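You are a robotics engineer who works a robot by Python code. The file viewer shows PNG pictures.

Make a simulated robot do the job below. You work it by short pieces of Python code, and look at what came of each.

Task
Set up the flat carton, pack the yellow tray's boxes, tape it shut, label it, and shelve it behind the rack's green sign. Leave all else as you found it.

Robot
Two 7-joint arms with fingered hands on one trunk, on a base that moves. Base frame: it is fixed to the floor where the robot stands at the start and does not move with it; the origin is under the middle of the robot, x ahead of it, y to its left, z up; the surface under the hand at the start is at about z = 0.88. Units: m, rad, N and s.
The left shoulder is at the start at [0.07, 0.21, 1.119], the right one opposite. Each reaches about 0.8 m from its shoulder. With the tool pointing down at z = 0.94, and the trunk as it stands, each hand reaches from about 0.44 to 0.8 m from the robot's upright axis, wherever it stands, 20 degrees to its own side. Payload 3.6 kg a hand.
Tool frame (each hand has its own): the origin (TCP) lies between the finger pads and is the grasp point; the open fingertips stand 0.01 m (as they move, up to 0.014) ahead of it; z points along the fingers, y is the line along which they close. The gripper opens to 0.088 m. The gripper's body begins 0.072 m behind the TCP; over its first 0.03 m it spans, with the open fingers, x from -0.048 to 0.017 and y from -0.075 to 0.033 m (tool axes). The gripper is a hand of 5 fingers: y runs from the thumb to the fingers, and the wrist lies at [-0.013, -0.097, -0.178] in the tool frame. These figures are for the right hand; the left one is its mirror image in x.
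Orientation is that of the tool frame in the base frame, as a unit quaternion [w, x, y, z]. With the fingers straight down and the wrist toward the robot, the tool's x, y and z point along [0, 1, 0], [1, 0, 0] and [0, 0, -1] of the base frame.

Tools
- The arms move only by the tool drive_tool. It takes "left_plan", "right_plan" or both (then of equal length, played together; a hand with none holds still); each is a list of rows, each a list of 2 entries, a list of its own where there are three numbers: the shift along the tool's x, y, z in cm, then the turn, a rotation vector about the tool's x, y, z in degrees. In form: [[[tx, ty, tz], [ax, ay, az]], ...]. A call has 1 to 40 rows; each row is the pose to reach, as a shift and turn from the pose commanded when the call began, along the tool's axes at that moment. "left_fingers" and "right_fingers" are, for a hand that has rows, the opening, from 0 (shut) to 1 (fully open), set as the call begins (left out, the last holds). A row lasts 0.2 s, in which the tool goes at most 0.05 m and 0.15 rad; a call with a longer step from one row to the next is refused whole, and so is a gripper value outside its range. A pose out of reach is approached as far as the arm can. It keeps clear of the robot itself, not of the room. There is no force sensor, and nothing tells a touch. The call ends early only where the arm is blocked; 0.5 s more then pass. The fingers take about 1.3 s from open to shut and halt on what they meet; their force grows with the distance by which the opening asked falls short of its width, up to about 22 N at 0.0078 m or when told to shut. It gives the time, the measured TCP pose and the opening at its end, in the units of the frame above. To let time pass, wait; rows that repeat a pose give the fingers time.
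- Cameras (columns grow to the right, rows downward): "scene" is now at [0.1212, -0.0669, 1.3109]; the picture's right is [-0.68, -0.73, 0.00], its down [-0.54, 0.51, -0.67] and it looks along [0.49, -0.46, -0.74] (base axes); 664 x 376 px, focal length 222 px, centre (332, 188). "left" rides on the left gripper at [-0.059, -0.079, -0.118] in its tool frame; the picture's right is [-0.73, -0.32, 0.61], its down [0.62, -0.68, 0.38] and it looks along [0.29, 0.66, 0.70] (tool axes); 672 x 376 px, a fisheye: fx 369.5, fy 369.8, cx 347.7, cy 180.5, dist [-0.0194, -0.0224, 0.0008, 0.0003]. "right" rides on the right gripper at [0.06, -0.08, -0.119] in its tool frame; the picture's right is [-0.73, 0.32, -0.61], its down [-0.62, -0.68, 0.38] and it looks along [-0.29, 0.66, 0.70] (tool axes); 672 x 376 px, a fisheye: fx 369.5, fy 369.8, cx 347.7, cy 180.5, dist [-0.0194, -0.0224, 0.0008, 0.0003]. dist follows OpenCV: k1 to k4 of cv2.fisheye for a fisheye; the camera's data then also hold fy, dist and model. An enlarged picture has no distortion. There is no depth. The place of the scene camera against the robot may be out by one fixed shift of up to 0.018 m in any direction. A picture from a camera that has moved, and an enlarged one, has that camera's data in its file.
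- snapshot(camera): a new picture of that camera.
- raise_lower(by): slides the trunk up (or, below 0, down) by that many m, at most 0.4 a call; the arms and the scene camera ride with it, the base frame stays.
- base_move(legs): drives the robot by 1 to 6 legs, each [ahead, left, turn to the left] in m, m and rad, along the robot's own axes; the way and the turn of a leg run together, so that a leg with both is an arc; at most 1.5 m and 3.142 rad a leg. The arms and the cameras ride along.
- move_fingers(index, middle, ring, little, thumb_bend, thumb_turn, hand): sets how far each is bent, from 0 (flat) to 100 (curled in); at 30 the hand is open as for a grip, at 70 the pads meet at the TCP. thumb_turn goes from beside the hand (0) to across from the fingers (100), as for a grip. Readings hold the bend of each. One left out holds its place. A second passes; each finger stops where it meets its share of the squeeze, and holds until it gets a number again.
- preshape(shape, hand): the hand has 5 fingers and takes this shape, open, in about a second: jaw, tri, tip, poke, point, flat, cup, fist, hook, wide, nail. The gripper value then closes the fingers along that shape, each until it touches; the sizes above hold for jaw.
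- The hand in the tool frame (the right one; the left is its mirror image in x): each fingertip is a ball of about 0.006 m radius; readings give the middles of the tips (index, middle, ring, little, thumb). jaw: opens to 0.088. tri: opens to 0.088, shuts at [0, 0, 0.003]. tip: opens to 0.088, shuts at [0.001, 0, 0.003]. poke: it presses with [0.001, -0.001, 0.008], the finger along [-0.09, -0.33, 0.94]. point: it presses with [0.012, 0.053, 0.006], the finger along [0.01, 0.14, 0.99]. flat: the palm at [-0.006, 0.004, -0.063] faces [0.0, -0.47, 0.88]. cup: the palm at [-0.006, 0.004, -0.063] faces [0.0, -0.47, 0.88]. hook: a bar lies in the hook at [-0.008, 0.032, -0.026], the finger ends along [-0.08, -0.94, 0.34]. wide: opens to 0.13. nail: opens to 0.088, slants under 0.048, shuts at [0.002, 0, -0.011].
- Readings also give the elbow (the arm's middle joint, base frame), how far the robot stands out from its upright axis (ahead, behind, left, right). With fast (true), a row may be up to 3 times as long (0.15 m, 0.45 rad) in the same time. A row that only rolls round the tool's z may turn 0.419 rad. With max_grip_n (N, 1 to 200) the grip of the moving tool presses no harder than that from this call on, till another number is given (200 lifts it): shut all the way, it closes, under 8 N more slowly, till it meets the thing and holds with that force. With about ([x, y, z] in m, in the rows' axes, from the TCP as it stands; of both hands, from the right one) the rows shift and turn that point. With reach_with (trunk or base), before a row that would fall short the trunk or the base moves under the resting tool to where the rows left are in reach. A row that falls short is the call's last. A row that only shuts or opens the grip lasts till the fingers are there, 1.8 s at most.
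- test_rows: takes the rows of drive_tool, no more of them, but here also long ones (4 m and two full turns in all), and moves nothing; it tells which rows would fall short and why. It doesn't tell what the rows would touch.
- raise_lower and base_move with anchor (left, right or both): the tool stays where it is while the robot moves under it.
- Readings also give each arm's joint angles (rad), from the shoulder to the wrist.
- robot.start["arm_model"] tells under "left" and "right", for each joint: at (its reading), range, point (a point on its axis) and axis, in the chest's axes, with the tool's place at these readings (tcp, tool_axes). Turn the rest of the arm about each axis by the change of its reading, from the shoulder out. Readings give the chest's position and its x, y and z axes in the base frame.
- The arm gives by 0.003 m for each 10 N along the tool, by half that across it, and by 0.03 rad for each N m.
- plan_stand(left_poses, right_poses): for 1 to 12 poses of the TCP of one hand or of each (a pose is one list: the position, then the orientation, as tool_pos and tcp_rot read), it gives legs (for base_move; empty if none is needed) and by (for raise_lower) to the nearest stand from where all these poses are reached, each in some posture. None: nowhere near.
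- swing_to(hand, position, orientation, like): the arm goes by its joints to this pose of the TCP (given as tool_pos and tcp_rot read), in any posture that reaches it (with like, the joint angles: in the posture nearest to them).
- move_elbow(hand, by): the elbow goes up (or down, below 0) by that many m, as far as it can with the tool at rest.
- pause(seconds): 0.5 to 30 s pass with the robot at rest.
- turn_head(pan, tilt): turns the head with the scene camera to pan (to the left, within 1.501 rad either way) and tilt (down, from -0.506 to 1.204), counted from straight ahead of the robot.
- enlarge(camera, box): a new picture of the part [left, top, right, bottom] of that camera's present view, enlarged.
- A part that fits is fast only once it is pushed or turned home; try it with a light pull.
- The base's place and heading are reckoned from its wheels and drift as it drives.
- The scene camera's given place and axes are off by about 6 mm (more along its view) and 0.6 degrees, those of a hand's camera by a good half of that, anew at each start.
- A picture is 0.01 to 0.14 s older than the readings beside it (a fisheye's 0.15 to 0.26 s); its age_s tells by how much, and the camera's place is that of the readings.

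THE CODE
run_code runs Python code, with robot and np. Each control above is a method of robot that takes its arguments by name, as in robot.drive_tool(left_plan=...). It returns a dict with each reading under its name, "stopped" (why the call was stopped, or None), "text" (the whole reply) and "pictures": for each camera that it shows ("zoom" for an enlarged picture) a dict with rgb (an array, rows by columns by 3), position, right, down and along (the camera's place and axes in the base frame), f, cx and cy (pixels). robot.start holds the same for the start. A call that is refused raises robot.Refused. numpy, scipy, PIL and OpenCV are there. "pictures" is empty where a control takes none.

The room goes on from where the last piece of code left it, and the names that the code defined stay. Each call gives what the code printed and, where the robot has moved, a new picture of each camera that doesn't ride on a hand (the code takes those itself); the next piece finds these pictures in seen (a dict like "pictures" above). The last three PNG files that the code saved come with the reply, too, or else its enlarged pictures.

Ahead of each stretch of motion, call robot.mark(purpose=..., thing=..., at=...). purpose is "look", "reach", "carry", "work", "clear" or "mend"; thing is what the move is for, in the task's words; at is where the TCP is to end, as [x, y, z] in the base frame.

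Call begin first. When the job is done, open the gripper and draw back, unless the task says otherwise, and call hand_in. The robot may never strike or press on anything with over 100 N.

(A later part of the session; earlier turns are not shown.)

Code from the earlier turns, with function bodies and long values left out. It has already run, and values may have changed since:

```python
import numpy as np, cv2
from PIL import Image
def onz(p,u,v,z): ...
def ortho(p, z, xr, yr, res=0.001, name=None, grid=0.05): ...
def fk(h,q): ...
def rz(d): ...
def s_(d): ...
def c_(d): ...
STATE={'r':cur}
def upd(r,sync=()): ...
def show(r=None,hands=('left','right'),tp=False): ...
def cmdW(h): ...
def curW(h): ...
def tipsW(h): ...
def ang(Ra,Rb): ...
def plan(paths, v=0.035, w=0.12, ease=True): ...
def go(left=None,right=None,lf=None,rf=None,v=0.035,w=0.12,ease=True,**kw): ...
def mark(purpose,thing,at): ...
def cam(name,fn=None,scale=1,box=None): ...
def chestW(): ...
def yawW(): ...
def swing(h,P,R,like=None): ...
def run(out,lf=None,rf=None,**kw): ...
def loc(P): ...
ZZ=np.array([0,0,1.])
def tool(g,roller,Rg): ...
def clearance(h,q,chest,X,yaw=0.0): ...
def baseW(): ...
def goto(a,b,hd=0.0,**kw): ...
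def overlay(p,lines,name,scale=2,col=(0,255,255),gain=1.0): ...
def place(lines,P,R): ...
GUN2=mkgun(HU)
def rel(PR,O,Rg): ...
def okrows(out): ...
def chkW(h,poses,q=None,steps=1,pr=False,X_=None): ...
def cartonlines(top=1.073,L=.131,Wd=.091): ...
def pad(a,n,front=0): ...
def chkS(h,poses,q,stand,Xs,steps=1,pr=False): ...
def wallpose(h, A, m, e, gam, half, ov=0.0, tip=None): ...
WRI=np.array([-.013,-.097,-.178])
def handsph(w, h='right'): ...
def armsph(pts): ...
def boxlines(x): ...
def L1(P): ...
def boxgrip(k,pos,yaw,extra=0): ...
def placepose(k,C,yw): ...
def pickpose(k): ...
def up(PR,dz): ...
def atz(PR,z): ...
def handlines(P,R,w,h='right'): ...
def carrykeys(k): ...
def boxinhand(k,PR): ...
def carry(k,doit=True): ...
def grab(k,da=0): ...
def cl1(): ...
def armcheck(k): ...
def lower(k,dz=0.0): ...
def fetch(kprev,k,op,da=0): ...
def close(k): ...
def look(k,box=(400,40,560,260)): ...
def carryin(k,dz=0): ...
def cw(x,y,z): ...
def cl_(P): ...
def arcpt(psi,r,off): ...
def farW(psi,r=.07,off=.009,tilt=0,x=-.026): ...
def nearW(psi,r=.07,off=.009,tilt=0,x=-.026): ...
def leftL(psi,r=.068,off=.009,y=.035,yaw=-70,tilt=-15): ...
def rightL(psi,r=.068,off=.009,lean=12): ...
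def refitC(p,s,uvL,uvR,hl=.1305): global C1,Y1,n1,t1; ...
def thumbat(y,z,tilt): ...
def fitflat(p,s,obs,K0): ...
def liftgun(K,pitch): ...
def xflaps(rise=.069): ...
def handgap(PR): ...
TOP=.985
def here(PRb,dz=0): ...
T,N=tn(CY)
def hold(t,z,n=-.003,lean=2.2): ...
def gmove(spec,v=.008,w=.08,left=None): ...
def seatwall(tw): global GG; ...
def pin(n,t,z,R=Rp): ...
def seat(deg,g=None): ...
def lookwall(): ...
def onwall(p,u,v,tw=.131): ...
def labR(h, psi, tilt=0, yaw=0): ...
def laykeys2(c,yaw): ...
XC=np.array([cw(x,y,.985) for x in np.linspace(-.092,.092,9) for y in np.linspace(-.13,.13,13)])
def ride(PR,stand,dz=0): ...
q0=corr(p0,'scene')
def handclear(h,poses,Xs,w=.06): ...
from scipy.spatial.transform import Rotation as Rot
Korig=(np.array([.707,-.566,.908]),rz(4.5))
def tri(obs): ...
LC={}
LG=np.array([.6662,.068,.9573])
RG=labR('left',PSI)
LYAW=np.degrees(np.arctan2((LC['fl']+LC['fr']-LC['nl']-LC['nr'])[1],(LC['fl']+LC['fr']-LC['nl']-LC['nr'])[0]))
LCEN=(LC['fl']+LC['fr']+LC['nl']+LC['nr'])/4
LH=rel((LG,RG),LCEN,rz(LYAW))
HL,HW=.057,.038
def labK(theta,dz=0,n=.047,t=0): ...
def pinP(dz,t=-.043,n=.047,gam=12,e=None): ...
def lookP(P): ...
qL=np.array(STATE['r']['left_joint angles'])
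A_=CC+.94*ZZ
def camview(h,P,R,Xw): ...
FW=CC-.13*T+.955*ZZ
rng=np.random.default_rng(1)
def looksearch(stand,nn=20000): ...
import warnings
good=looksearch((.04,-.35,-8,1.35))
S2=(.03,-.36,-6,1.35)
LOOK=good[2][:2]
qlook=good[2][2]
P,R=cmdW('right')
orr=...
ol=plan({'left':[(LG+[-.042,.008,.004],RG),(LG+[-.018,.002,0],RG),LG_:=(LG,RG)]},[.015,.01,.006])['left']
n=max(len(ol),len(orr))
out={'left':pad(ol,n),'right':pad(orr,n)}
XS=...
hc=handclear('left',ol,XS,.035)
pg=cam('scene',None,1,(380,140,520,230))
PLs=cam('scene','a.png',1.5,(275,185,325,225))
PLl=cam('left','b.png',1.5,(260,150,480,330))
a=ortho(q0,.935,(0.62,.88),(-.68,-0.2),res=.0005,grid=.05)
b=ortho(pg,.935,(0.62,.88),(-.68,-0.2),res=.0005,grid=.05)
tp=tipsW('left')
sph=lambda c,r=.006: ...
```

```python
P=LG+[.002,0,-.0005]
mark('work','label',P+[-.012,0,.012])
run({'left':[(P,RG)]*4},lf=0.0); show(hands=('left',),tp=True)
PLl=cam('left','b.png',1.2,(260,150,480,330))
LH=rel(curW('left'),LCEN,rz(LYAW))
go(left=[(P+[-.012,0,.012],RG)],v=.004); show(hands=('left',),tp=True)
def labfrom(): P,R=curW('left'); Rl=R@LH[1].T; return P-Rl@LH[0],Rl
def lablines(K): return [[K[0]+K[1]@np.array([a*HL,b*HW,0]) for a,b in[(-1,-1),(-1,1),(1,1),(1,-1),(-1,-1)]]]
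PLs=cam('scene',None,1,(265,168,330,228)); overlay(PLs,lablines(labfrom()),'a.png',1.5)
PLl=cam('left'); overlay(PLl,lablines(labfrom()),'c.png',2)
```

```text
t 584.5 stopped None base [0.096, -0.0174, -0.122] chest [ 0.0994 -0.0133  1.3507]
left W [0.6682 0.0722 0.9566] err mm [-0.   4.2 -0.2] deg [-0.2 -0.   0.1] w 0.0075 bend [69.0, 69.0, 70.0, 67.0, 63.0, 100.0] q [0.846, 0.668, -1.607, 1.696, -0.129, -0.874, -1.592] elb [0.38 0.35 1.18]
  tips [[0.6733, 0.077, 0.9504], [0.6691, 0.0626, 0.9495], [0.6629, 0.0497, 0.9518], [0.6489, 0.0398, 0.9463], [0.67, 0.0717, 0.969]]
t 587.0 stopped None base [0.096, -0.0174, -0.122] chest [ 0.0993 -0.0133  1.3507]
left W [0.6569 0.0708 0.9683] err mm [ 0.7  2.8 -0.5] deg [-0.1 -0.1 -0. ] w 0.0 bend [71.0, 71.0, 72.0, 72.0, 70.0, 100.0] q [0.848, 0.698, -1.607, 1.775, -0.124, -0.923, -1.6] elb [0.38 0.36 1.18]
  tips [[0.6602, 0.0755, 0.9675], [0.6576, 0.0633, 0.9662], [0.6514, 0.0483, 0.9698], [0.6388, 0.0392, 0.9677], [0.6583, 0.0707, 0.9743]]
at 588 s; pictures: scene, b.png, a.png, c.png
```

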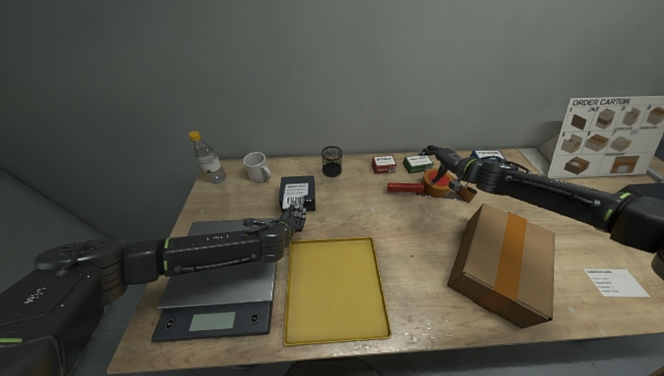

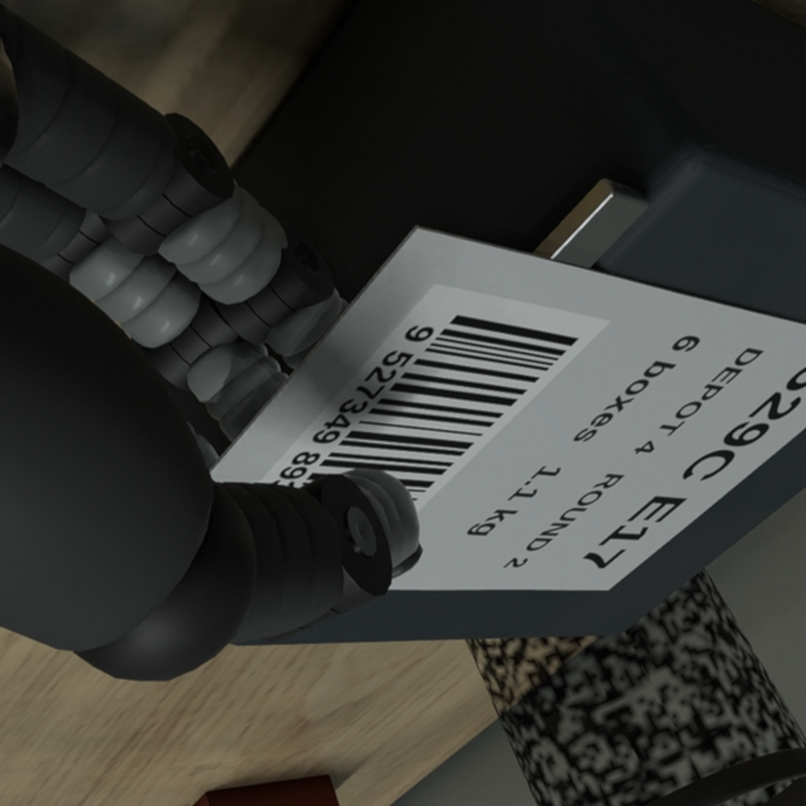

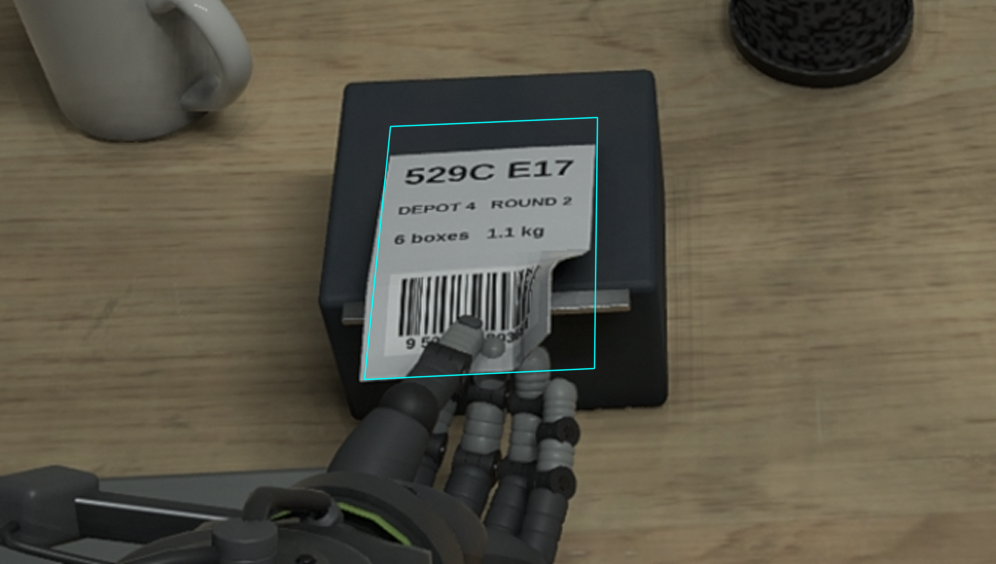

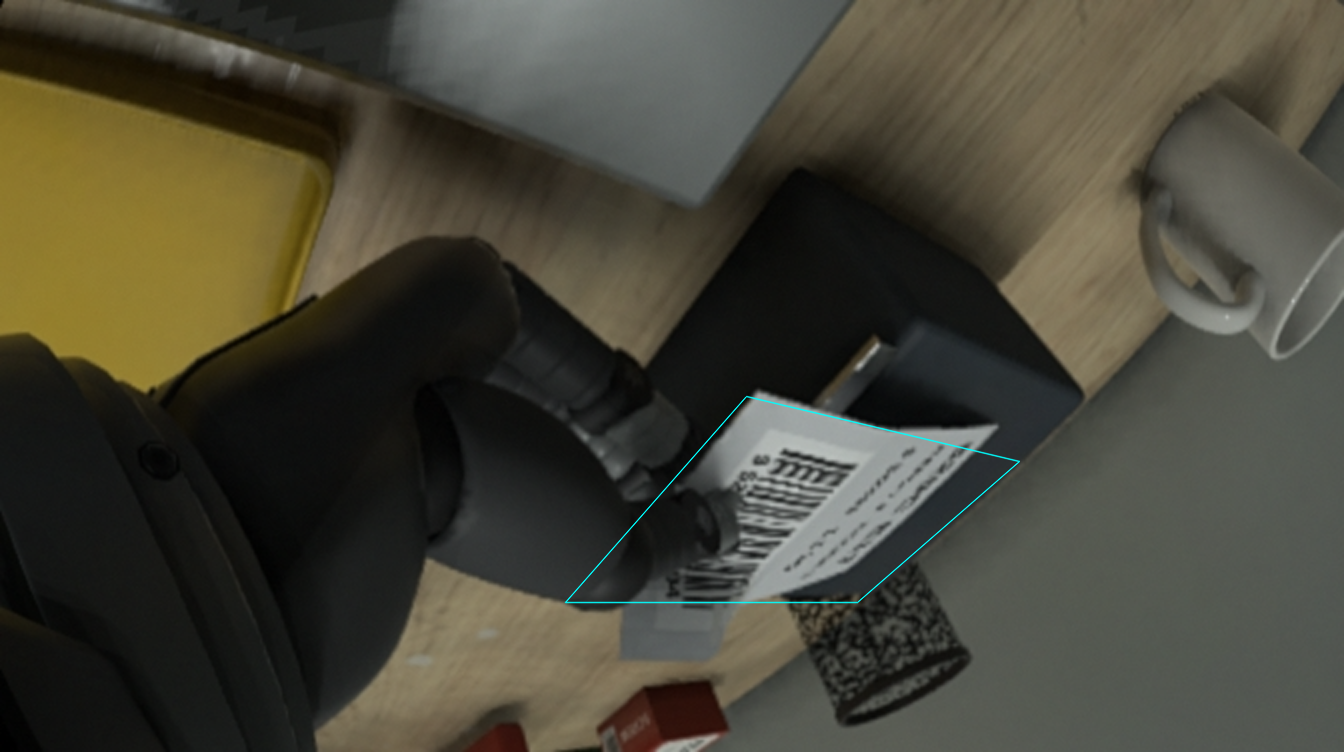

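```python
PLs=cam('scene','a.png',2,(278,178,318,215))
PLl=cam('left','b.png',1.5,(280,170,520,345))
print(STATE['r']['text'][:1500])
```

```text
clock: 587.0
left_tool_pos: [0.6599, 0.0329, 0.9683]
left_tcp_rot: [-0.414, 0.414, -0.572, 0.574]
left_width: 0.0
left_shape: jaw
left_bend: [71.0, 71.0, 72.0, 72.0, 70.0, 100.0]
left_fingertips: [[-0.0054, 0.0008, 0.002], [0.0071, 0.0021, 0.0026], [0.0232, -0.0015, 0.0005], [0.0352, 0.0006, -0.0093], [-0.0002, -0.006, 0.0014]]
left_joint angles: [0.848, 0.698, -1.607, 1.775, -0.124, -0.923, -1.6]
left_elbow: [0.3958, 0.3333, 1.1806]
right_tool_pos: [0.6959, -0.3895, 1.0508]
right_tcp_rot: [0.095, 0.614, 0.751, 0.224]
right_width: 0.0808
right_shape: jaw
right_bend: [31.0, 30.0, 30.0, 30.0, 35.0, 97.0]
right_fingertips: [[0.0047, 0.0482, 0.0027], [-0.01, 0.0501, 0.003], [-0.0238, 0.0503, -0.0002], [-0.0354, 0.0472, -0.0165], [0.0003, -0.0495, 0.001]]
right_joint angles: [1.251, 1.038, -1.719, 1.421, 0.215, -0.003, 1.396]
right_elbow: [0.2788, -0.5007, 1.2897]
left joints allow a turn about the tool's z of: [0.698, -4.887]
trunk travel left (down, up): [-0.886, 0.054]
robot x, y, heading: [0.096, -0.0174, -0.122]
stands out: [0.702, 0.267, 0.448, 0.525]
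chest position: [0.0984, -0.019, 1.3507]
chest axes: [[0.9929, -0.1189, -0.0027], [0.1189, 0.9929, 0.0007], [0.0026, -0.001, 1.0]]
head pan, tilt: [0.0, 0.848]
at 590 s; pictures: a.png, b.png
```

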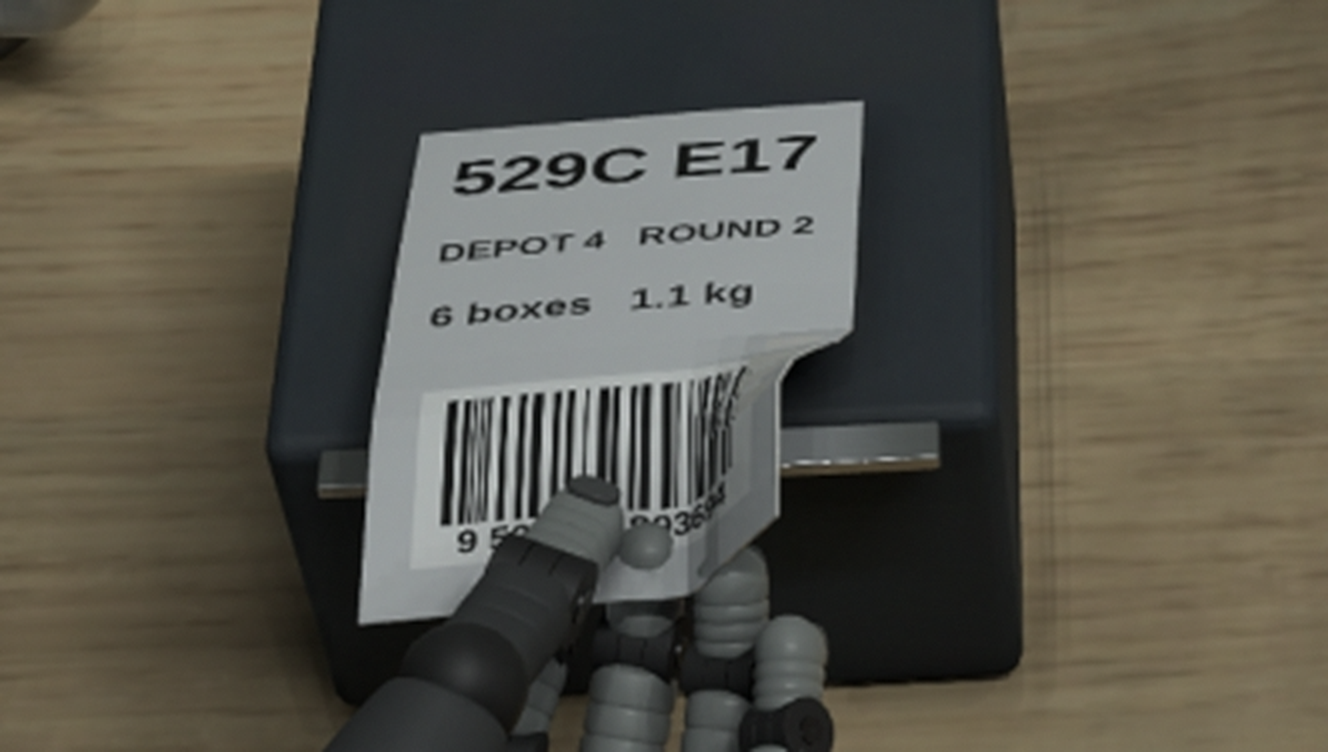

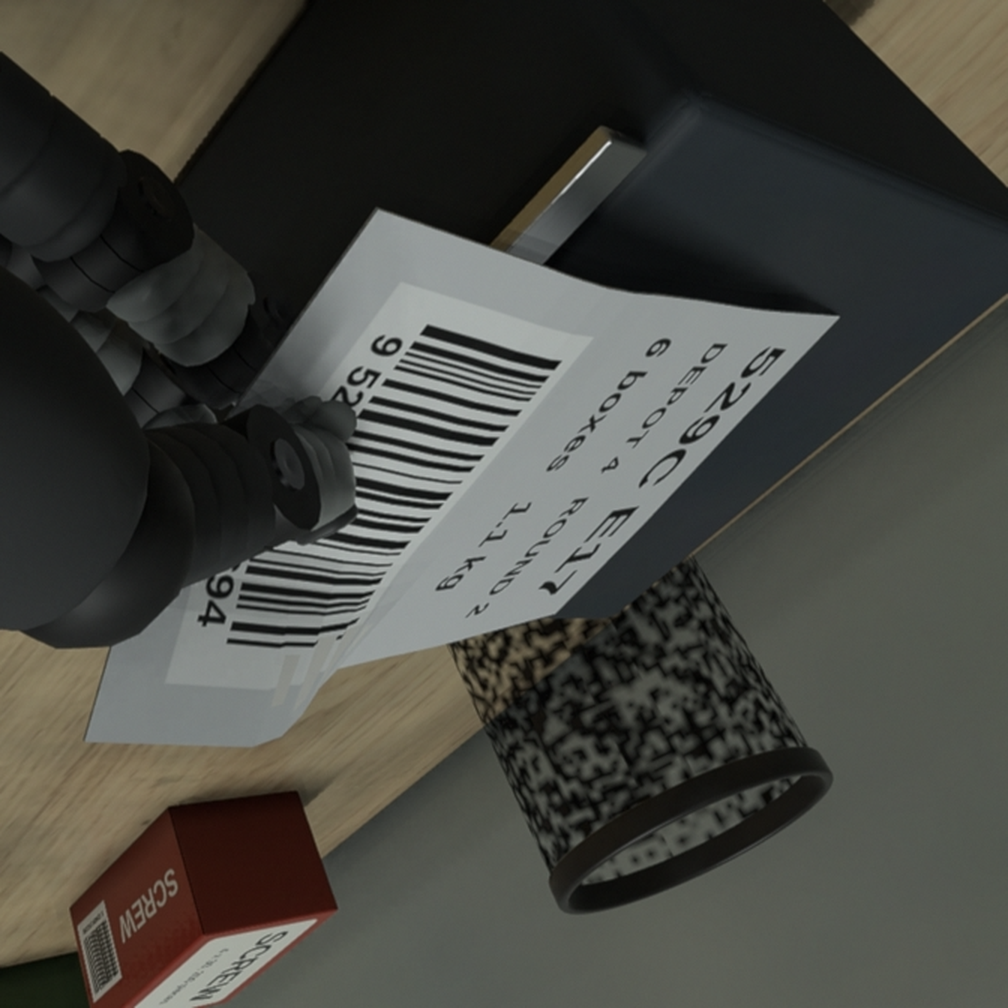

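```python
upd(robot.move_fingers(index=70,middle=70,ring=56,little=56,thumb_bend=71,hand='left')); print(STATE['r']['left_bend'],STATE['r']['left_fingertips'],STATE['r']['left_width'])
PLs=cam('scene','a.png',2,(278,178,318,215))
PLl=cam('left','b.png',1.5,(280,170,520,345))
```

```text
[65.0, 70.0, 63.0, 64.0, 68.0, 100.0] [[-0.0041, 0.006, 0.0042], [0.0081, 0.0032, 0.0056], [0.0217, 0.0145, -0.0003], [0.0348, 0.013, -0.0088], [0.0, -0.0054, 0.0012]] 0.0
at 594 s; pictures: scene, a.png, b.png
```

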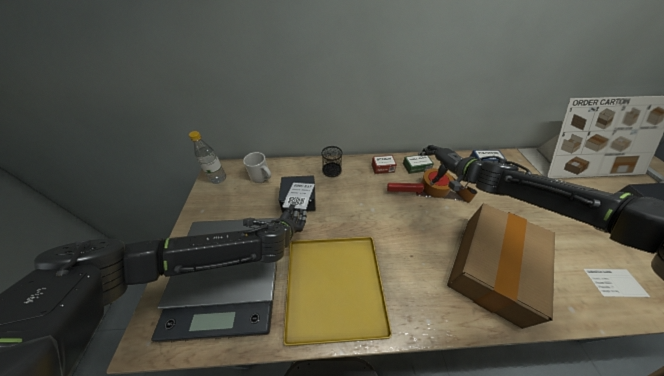

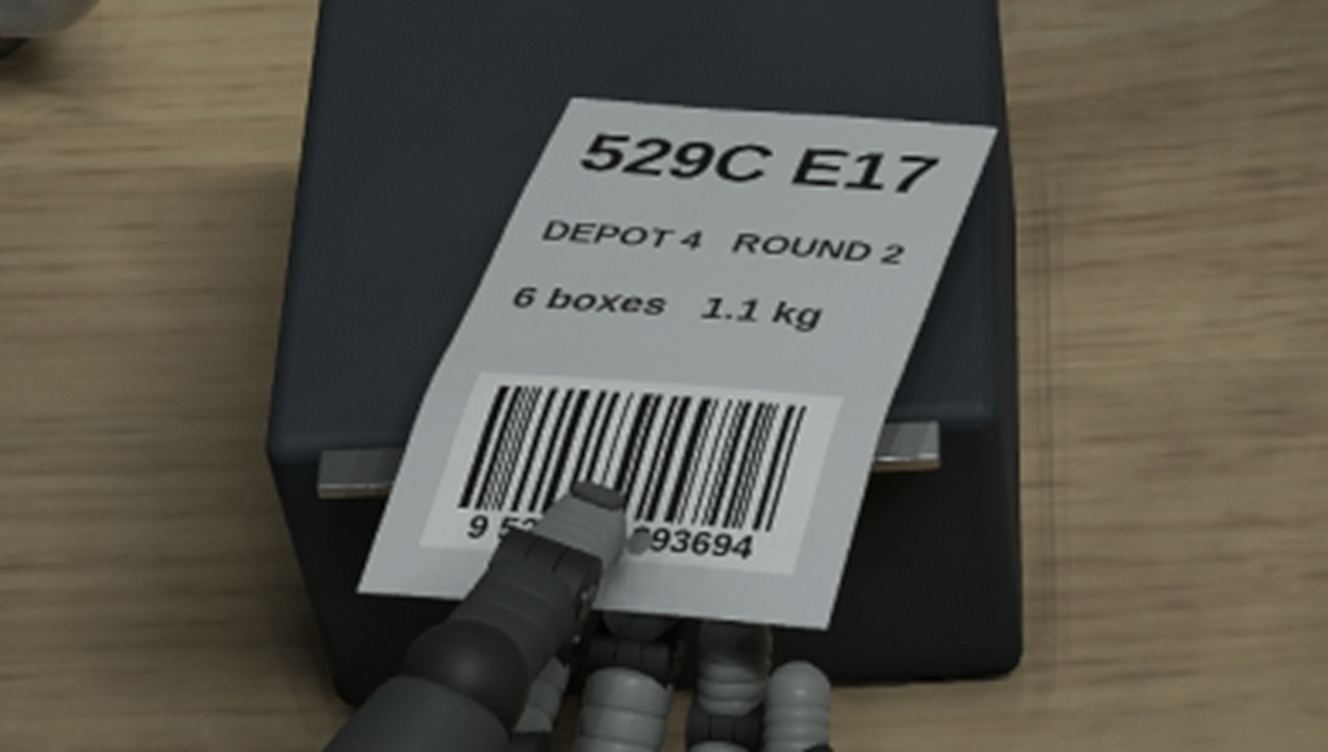

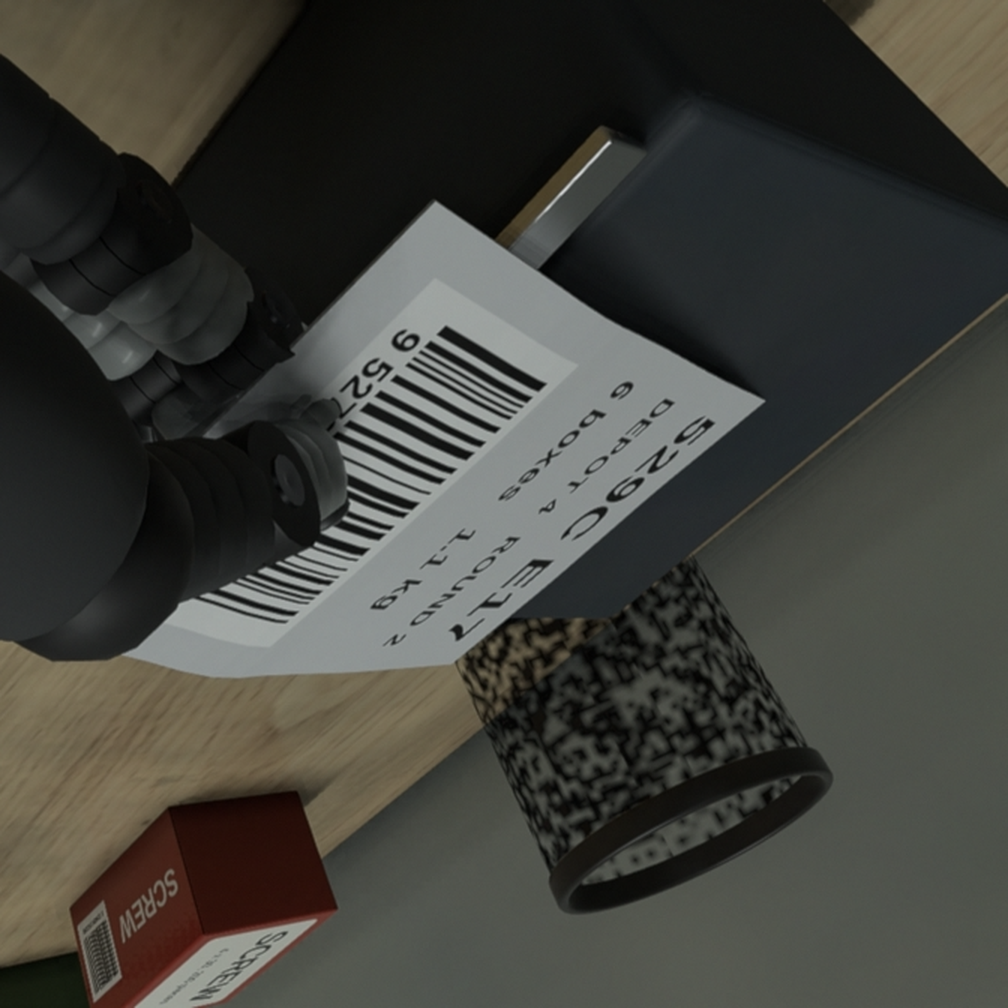

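```python
P,R=cmdW('left')
mark('carry','label',tool(LH,*labK(18))[0])
go(left=[(P+[-.008,0,.02],R),(P+[-.06,-.03,.095],rz(-8)@R)],v=[.008,.022]); show(hands=('left',),tp=True)
PLs=cam('scene','a.png',2,(265,165,335,225))
PLl=cam('left','b.png',1.5,(280,160,520,376))
```

```text
t 596.6 stopped None base [0.096, -0.0174, -0.122] chest [ 0.0992 -0.0132  1.3507]
left W [0.5963 0.0421 1.0648] err mm [0.1 4.1 1. ] deg [0.  0.2 0.2] w 0.0 bend [64.0, 70.0, 63.0, 64.0, 67.0, 100.0] q [0.969, 0.815, -1.611, 2.197, 0.038, -1.11, -1.759] elb [0.38 0.38 1.22]
  tips [[0.6024, 0.0452, 1.058], [0.5983, 0.0325, 1.0616], [0.5876, 0.0216, 1.0496], [0.5741, 0.0132, 1.051], [0.5974, 0.0416, 1.0702]]
at 598 s; pictures: scene, a.png, b.png
```

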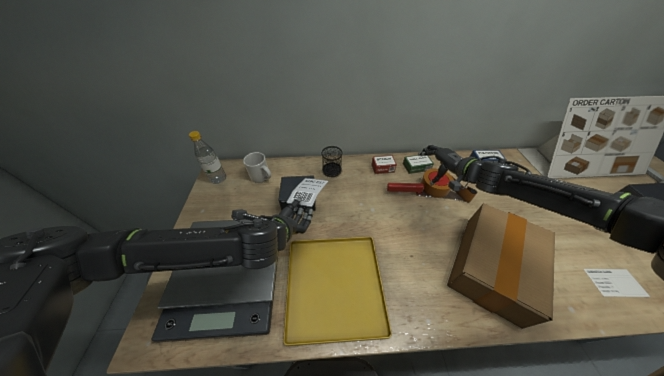

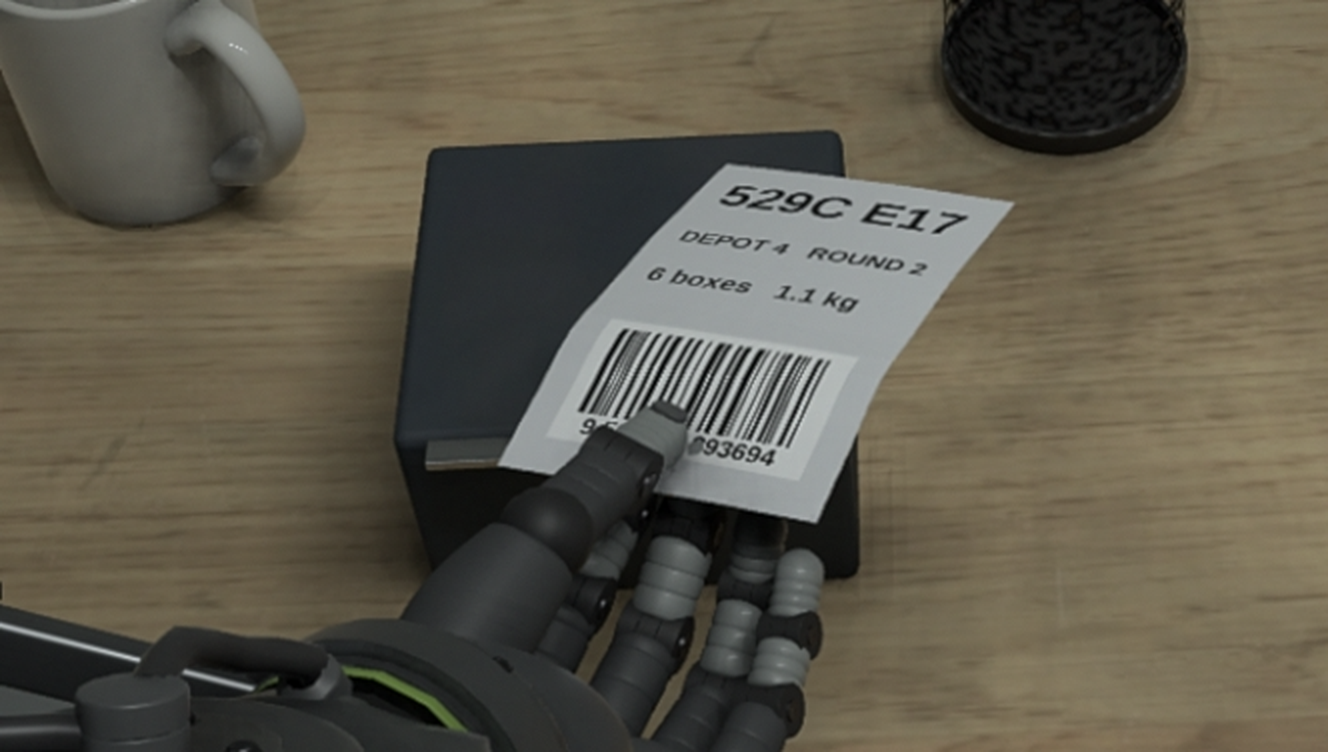

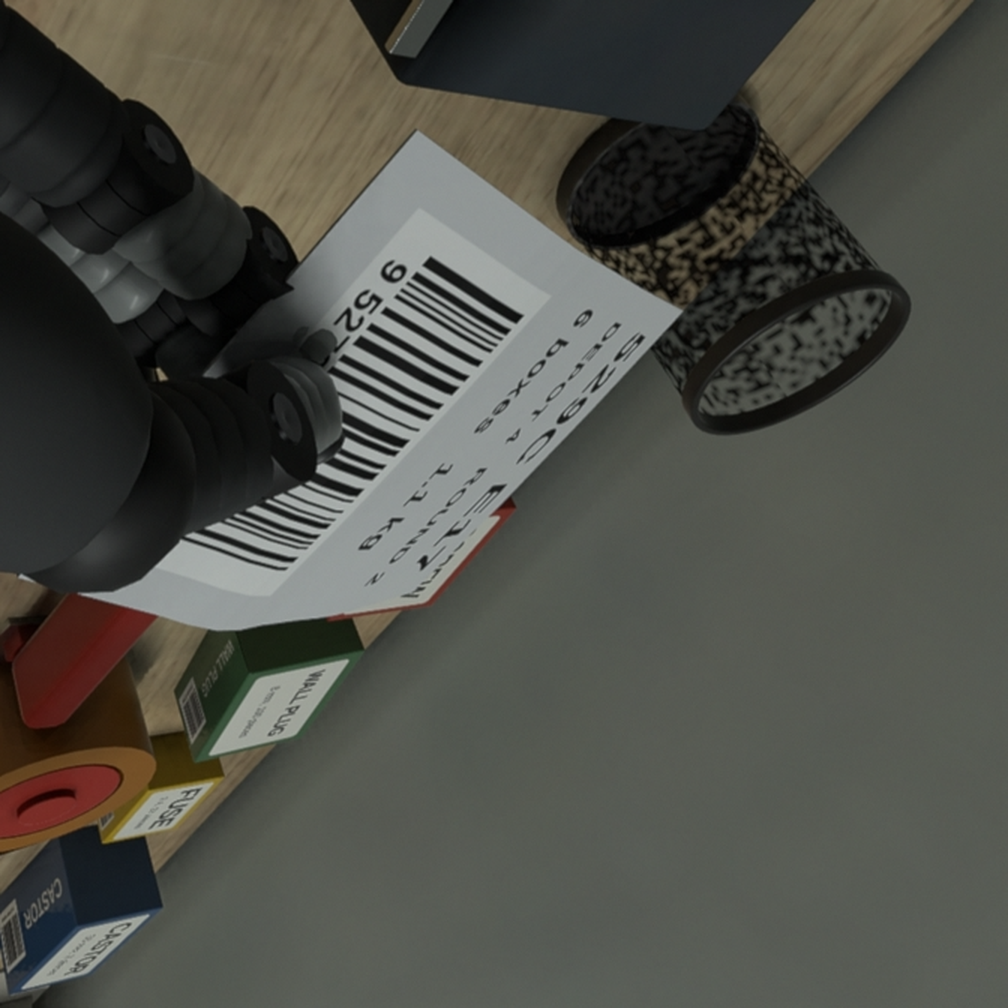

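```python
def toLS(PR,stand):
    b0,h0=baseW(); Z=rz(np.degrees(h0)-stand[2]); return b0*[1,1,0]+Z@(PR[0]-np.array([stand[0],stand[1],0])),Z@PR[1]
parkR=toLS(LOOK,S2); print(parkR[0],np.degrees(ang(parkR[1],cmdW('right')[1])))
qa=np.array(STATE['r']['right_joint angles']); Zr=rz(np.degrees(yawW())); Crr,rrr=handsph(.08,'right'); lows=[]
for s in np.linspace(0,1,9):
    q=qa*(1-s)+qlook*s; p_,R_,pts,_=fk('right',q); Pw=Zr@p_+chestW(); Rw=Zr@R_; low=((Pw+Crr@Rw.T)[:,2]-rrr).min(); lows.append(low); print(Pw.round(2),round(low,3),clearance('right',q,chestW(),XC,yawW()))
```

```text
[ 0.7347 -0.3794  1.0597] 43.44844101499762
[ 0.72 -0.35  1.05] 1.024 [0.241, 0.13, 0.137, 0.164]
[ 0.74 -0.38  1.06] 1.028 [0.24, 0.14, 0.146, 0.165]
[ 0.75 -0.41  1.06] 1.029 [0.24, 0.15, 0.151, 0.165]
[ 0.75 -0.43  1.05] 1.029 [0.239, 0.16, 0.152, 0.163]
[ 0.75 -0.43  1.05] 1.028 [0.239, 0.171, 0.152, 0.162]
[ 0.74 -0.43  1.04] 1.029 [0.239, 0.18, 0.153, 0.163]
[ 0.74 -0.42  1.04] 1.029 [0.239, 0.189, 0.159, 0.167]
[ 0.74 -0.4   1.05] 1.035 [0.239, 0.198, 0.172, 0.173]
[ 0.74 -0.37  1.06] 1.048 [0.239, 0.205, 0.191, 0.18]
at 598 s; pictures: none, as the robot has not moved
```

```python
assert min(lows)>1.0
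mark('reach','carton',pinP(.03)[0])
swing('right',*parkR,like=qlook); show(hands=('right',))
mark('carry','label',tool(LH,*labK(18))[0])
r=goto(S2[0],S2[1],np.radians(S2[2])); show()
p=cam('scene'); overlay(p,cartonlines(TOP,.130,.092),'s.png',2)
pr=cam('right'); overlay(pr,cartonlines(TOP,.130,.092),'r.png',2,gain=1.3)
pl=cam('left'); overlay(pl,cartonlines(TOP,.130,.092),'l.png',2,gain=1.3)
```

```text
t 600.3 stopped None base [0.096, -0.0174, -0.122] chest [ 0.0996 -0.0131  1.3504]
right W [ 0.7355 -0.38    1.0601] err mm [ 0.8 -0.6  0.4] deg [-0.2 -0.  -0. ] w 0.0814 bend [31.0, 30.0, 30.0, 30.0, 35.0, 97.0] q [1.244, 0.796, -1.351, 0.92, 1.946, -0.885, -1.112] elb [ 0.36 -0.44  1.28]
t 603.3 stopped None base [0.011, -0.3684, -0.146] chest [ 0.0342 -0.3698  1.35  ]
left W [ 0.5332 -0.3278  1.0647] err mm [0. 0. 0.] deg [0. 0. 0.] w 0.0 bend [64.0, 70.0, 63.0, 64.0, 67.0, 100.0] q [0.969, 0.817, -1.611, 2.199, 0.035, -1.112, -1.758] elb [0.33 0.02 1.22]
right W [ 0.6597 -0.7529  1.0599] err mm [0. 0. 0.] deg [0. 0. 0.] w 0.0814 bend [31.0, 30.0, 30.0, 30.0, 35.0, 97.0] q [1.244, 0.794, -1.347, 0.918, 1.948, -0.888, -1.114] elb [ 0.29 -0.8   1.28]
at 605 s; pictures: scene, s.png, r.png, l.png
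```

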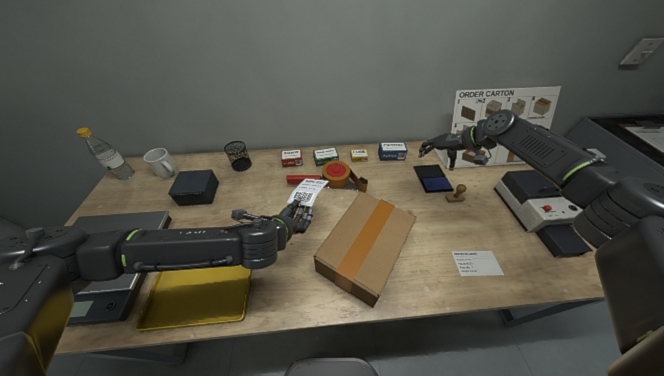

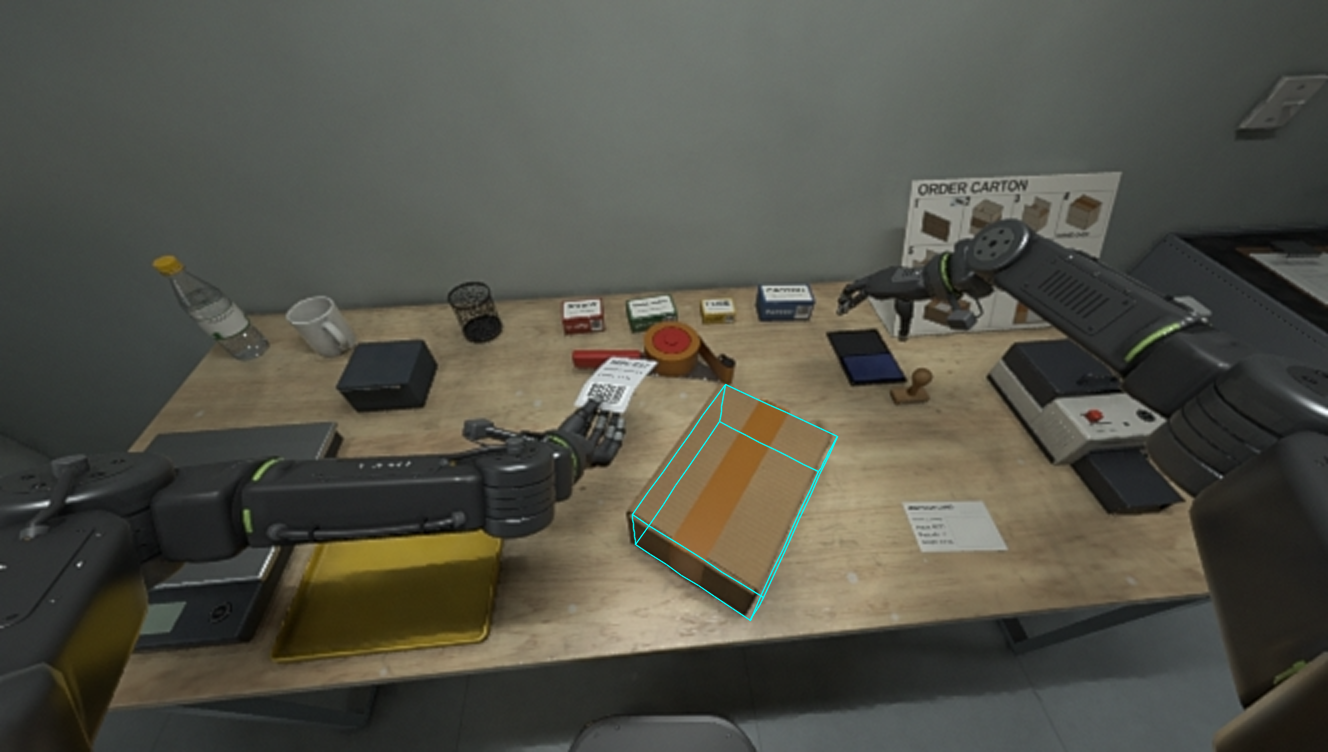

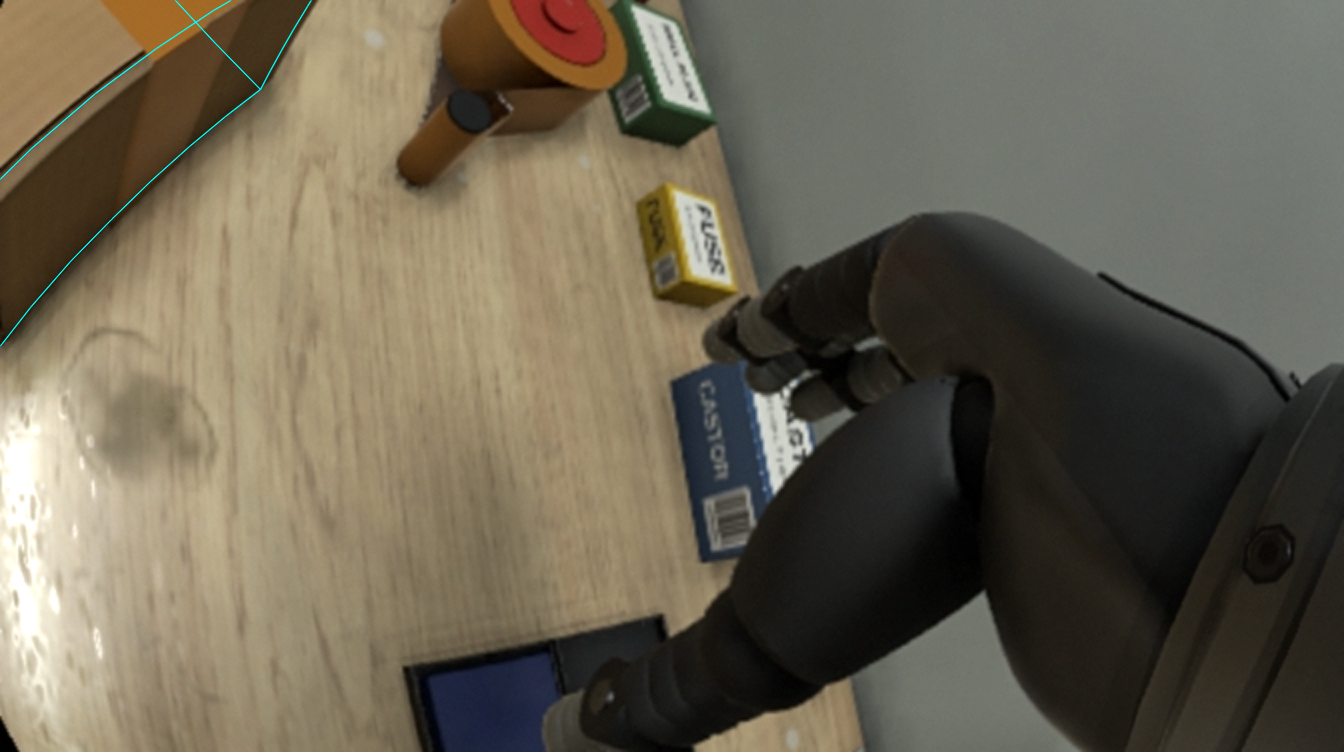

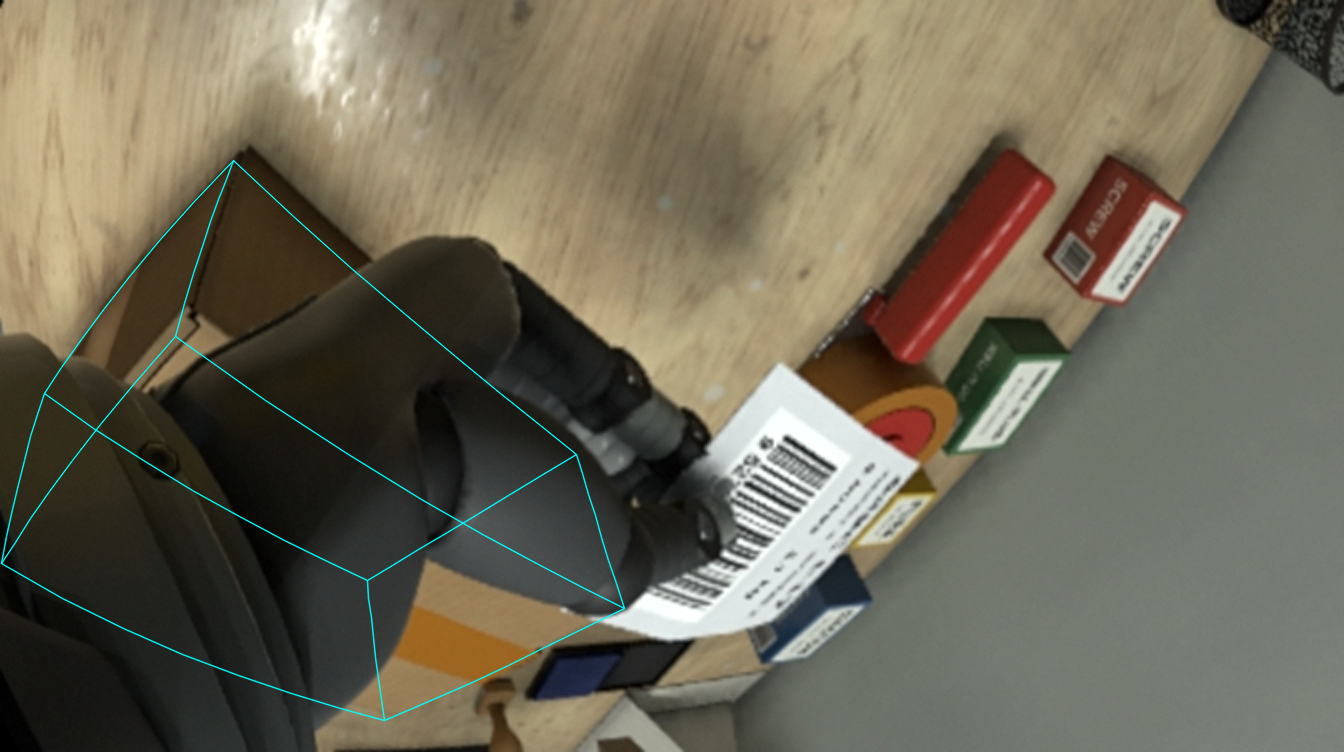

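```python
pr=cam('right',None,1,(0,0,170,130)); overlay(pr,[],'r.png',1.5,gain=2.0)
PS=cam('scene','s.png',2,(280,170,430,315))
PLl=cam('left','l.png',1.5,(270,160,480,340))
print(PS['rgb'].shape)
```

```text
(376, 664, 3)
at 609 s; pictures: r.png, s.png, l.png
```

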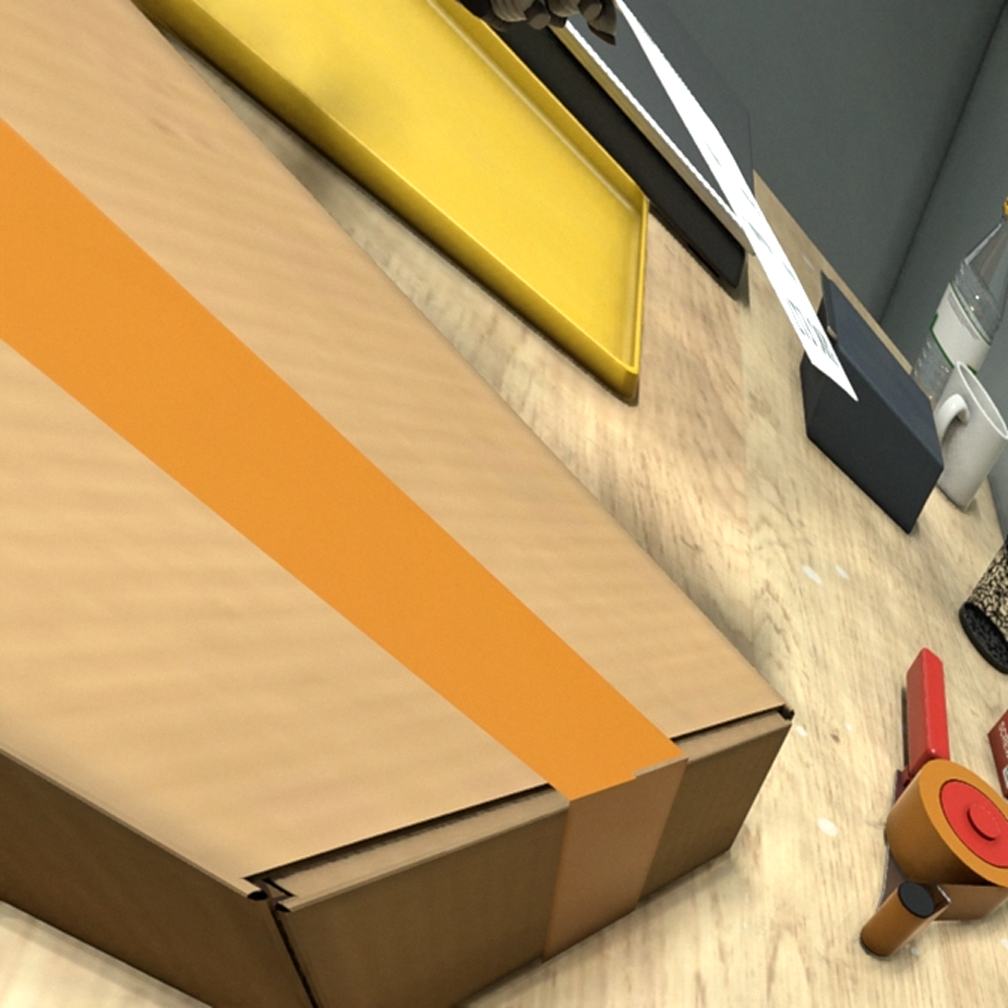

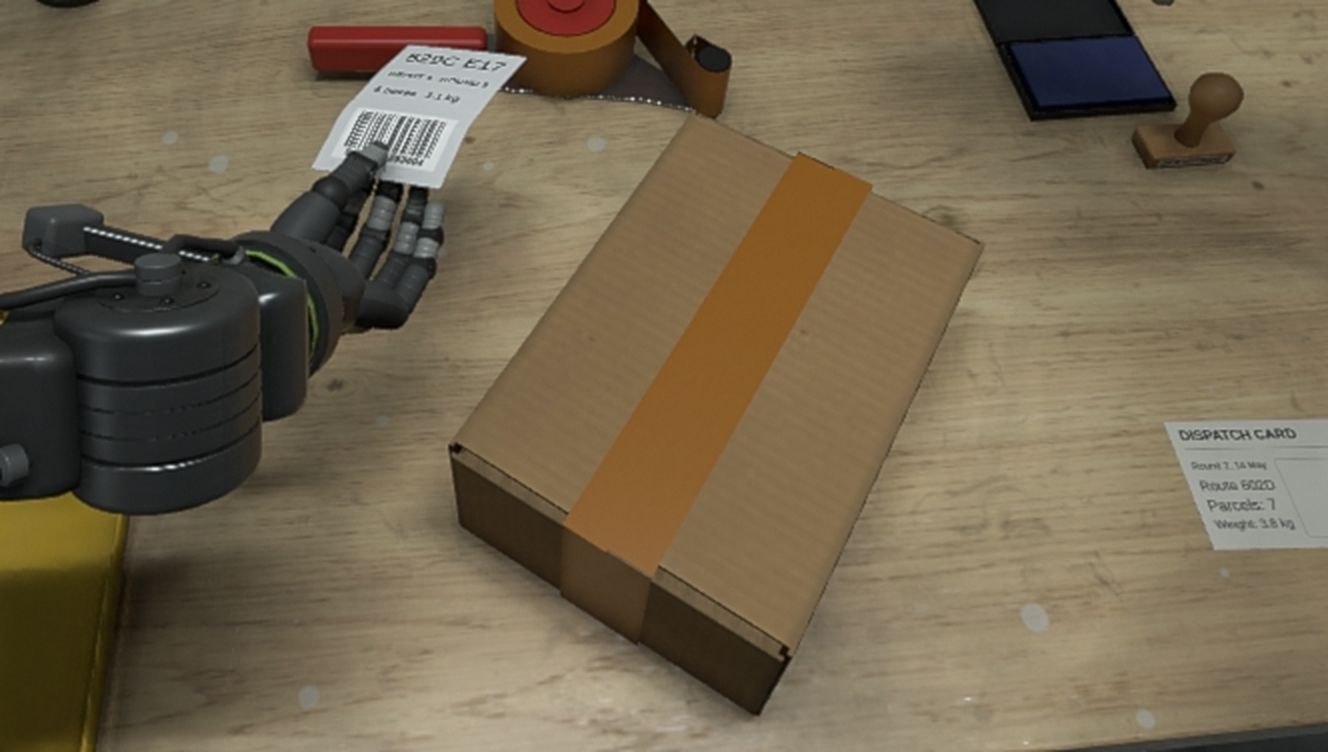

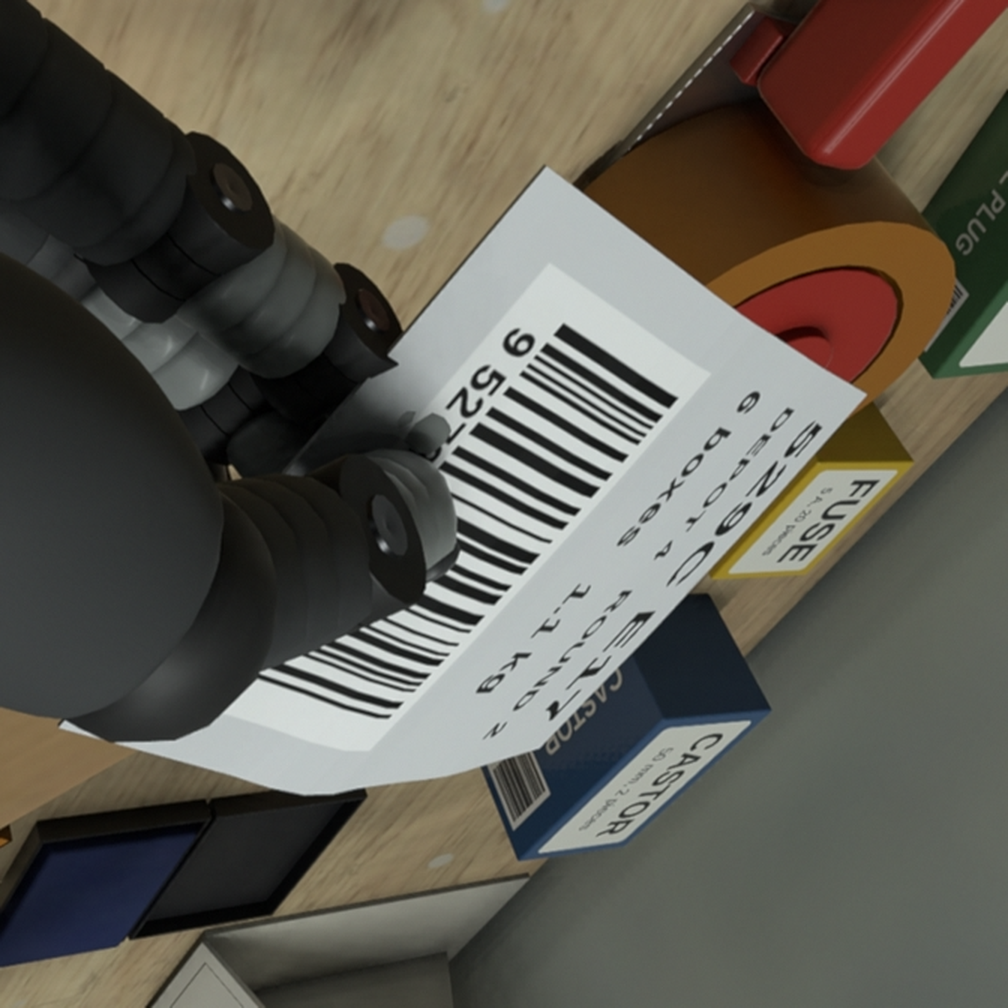

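```python
a,e=tri([(PS,2,(872,185)),(pr,1.5,(570,798))]); b,e2=tri([(PS,2,(799,153)),(pr,1.5,(686,757))]); print(loc(a).round(4),e,loc(b).round(4),e2)
zt=.9865
pts=[onz(PS,u/2,v/2,zt) for u,v in[(799,153),(872,185),(565,521),(653,577)]]; print([loc(x).round(4) for x in pts])
for uv in[(693,113),(984,243),(450,445),(790,656)]: print(loc(onz(PS,uv[0]/2,uv[1]/2,.983)).round(4))
for uv in[(460,524),(757,714)]: print(loc(onz(PS,uv[0]/2,uv[1]/2,.882)).round(4))
PLs=cam('scene','s.png',2,(280,172,336,214))
```

```text
[-0.0169 -0.1338  0.9857] 0.0003155035008170662 [ 0.0296 -0.1332  0.9849] 0.0001608406271554778
[array([ 0.0294, -0.1321,  0.9865]), array([-0.0167, -0.1334,  0.9865]), array([0.0303, 0.1322, 0.9865]), array([-0.0175,  0.1322,  0.9865])]
[ 0.0989 -0.1282  0.983 ]
[-0.0856 -0.1322  0.983 ]
[0.0995 0.1299 0.983 ]
[-0.085   0.1279  0.983 ]
[0.0988 0.1316 0.882 ]
[-0.085   0.1287  0.882 ]
at 611 s; pictures: s.png
```

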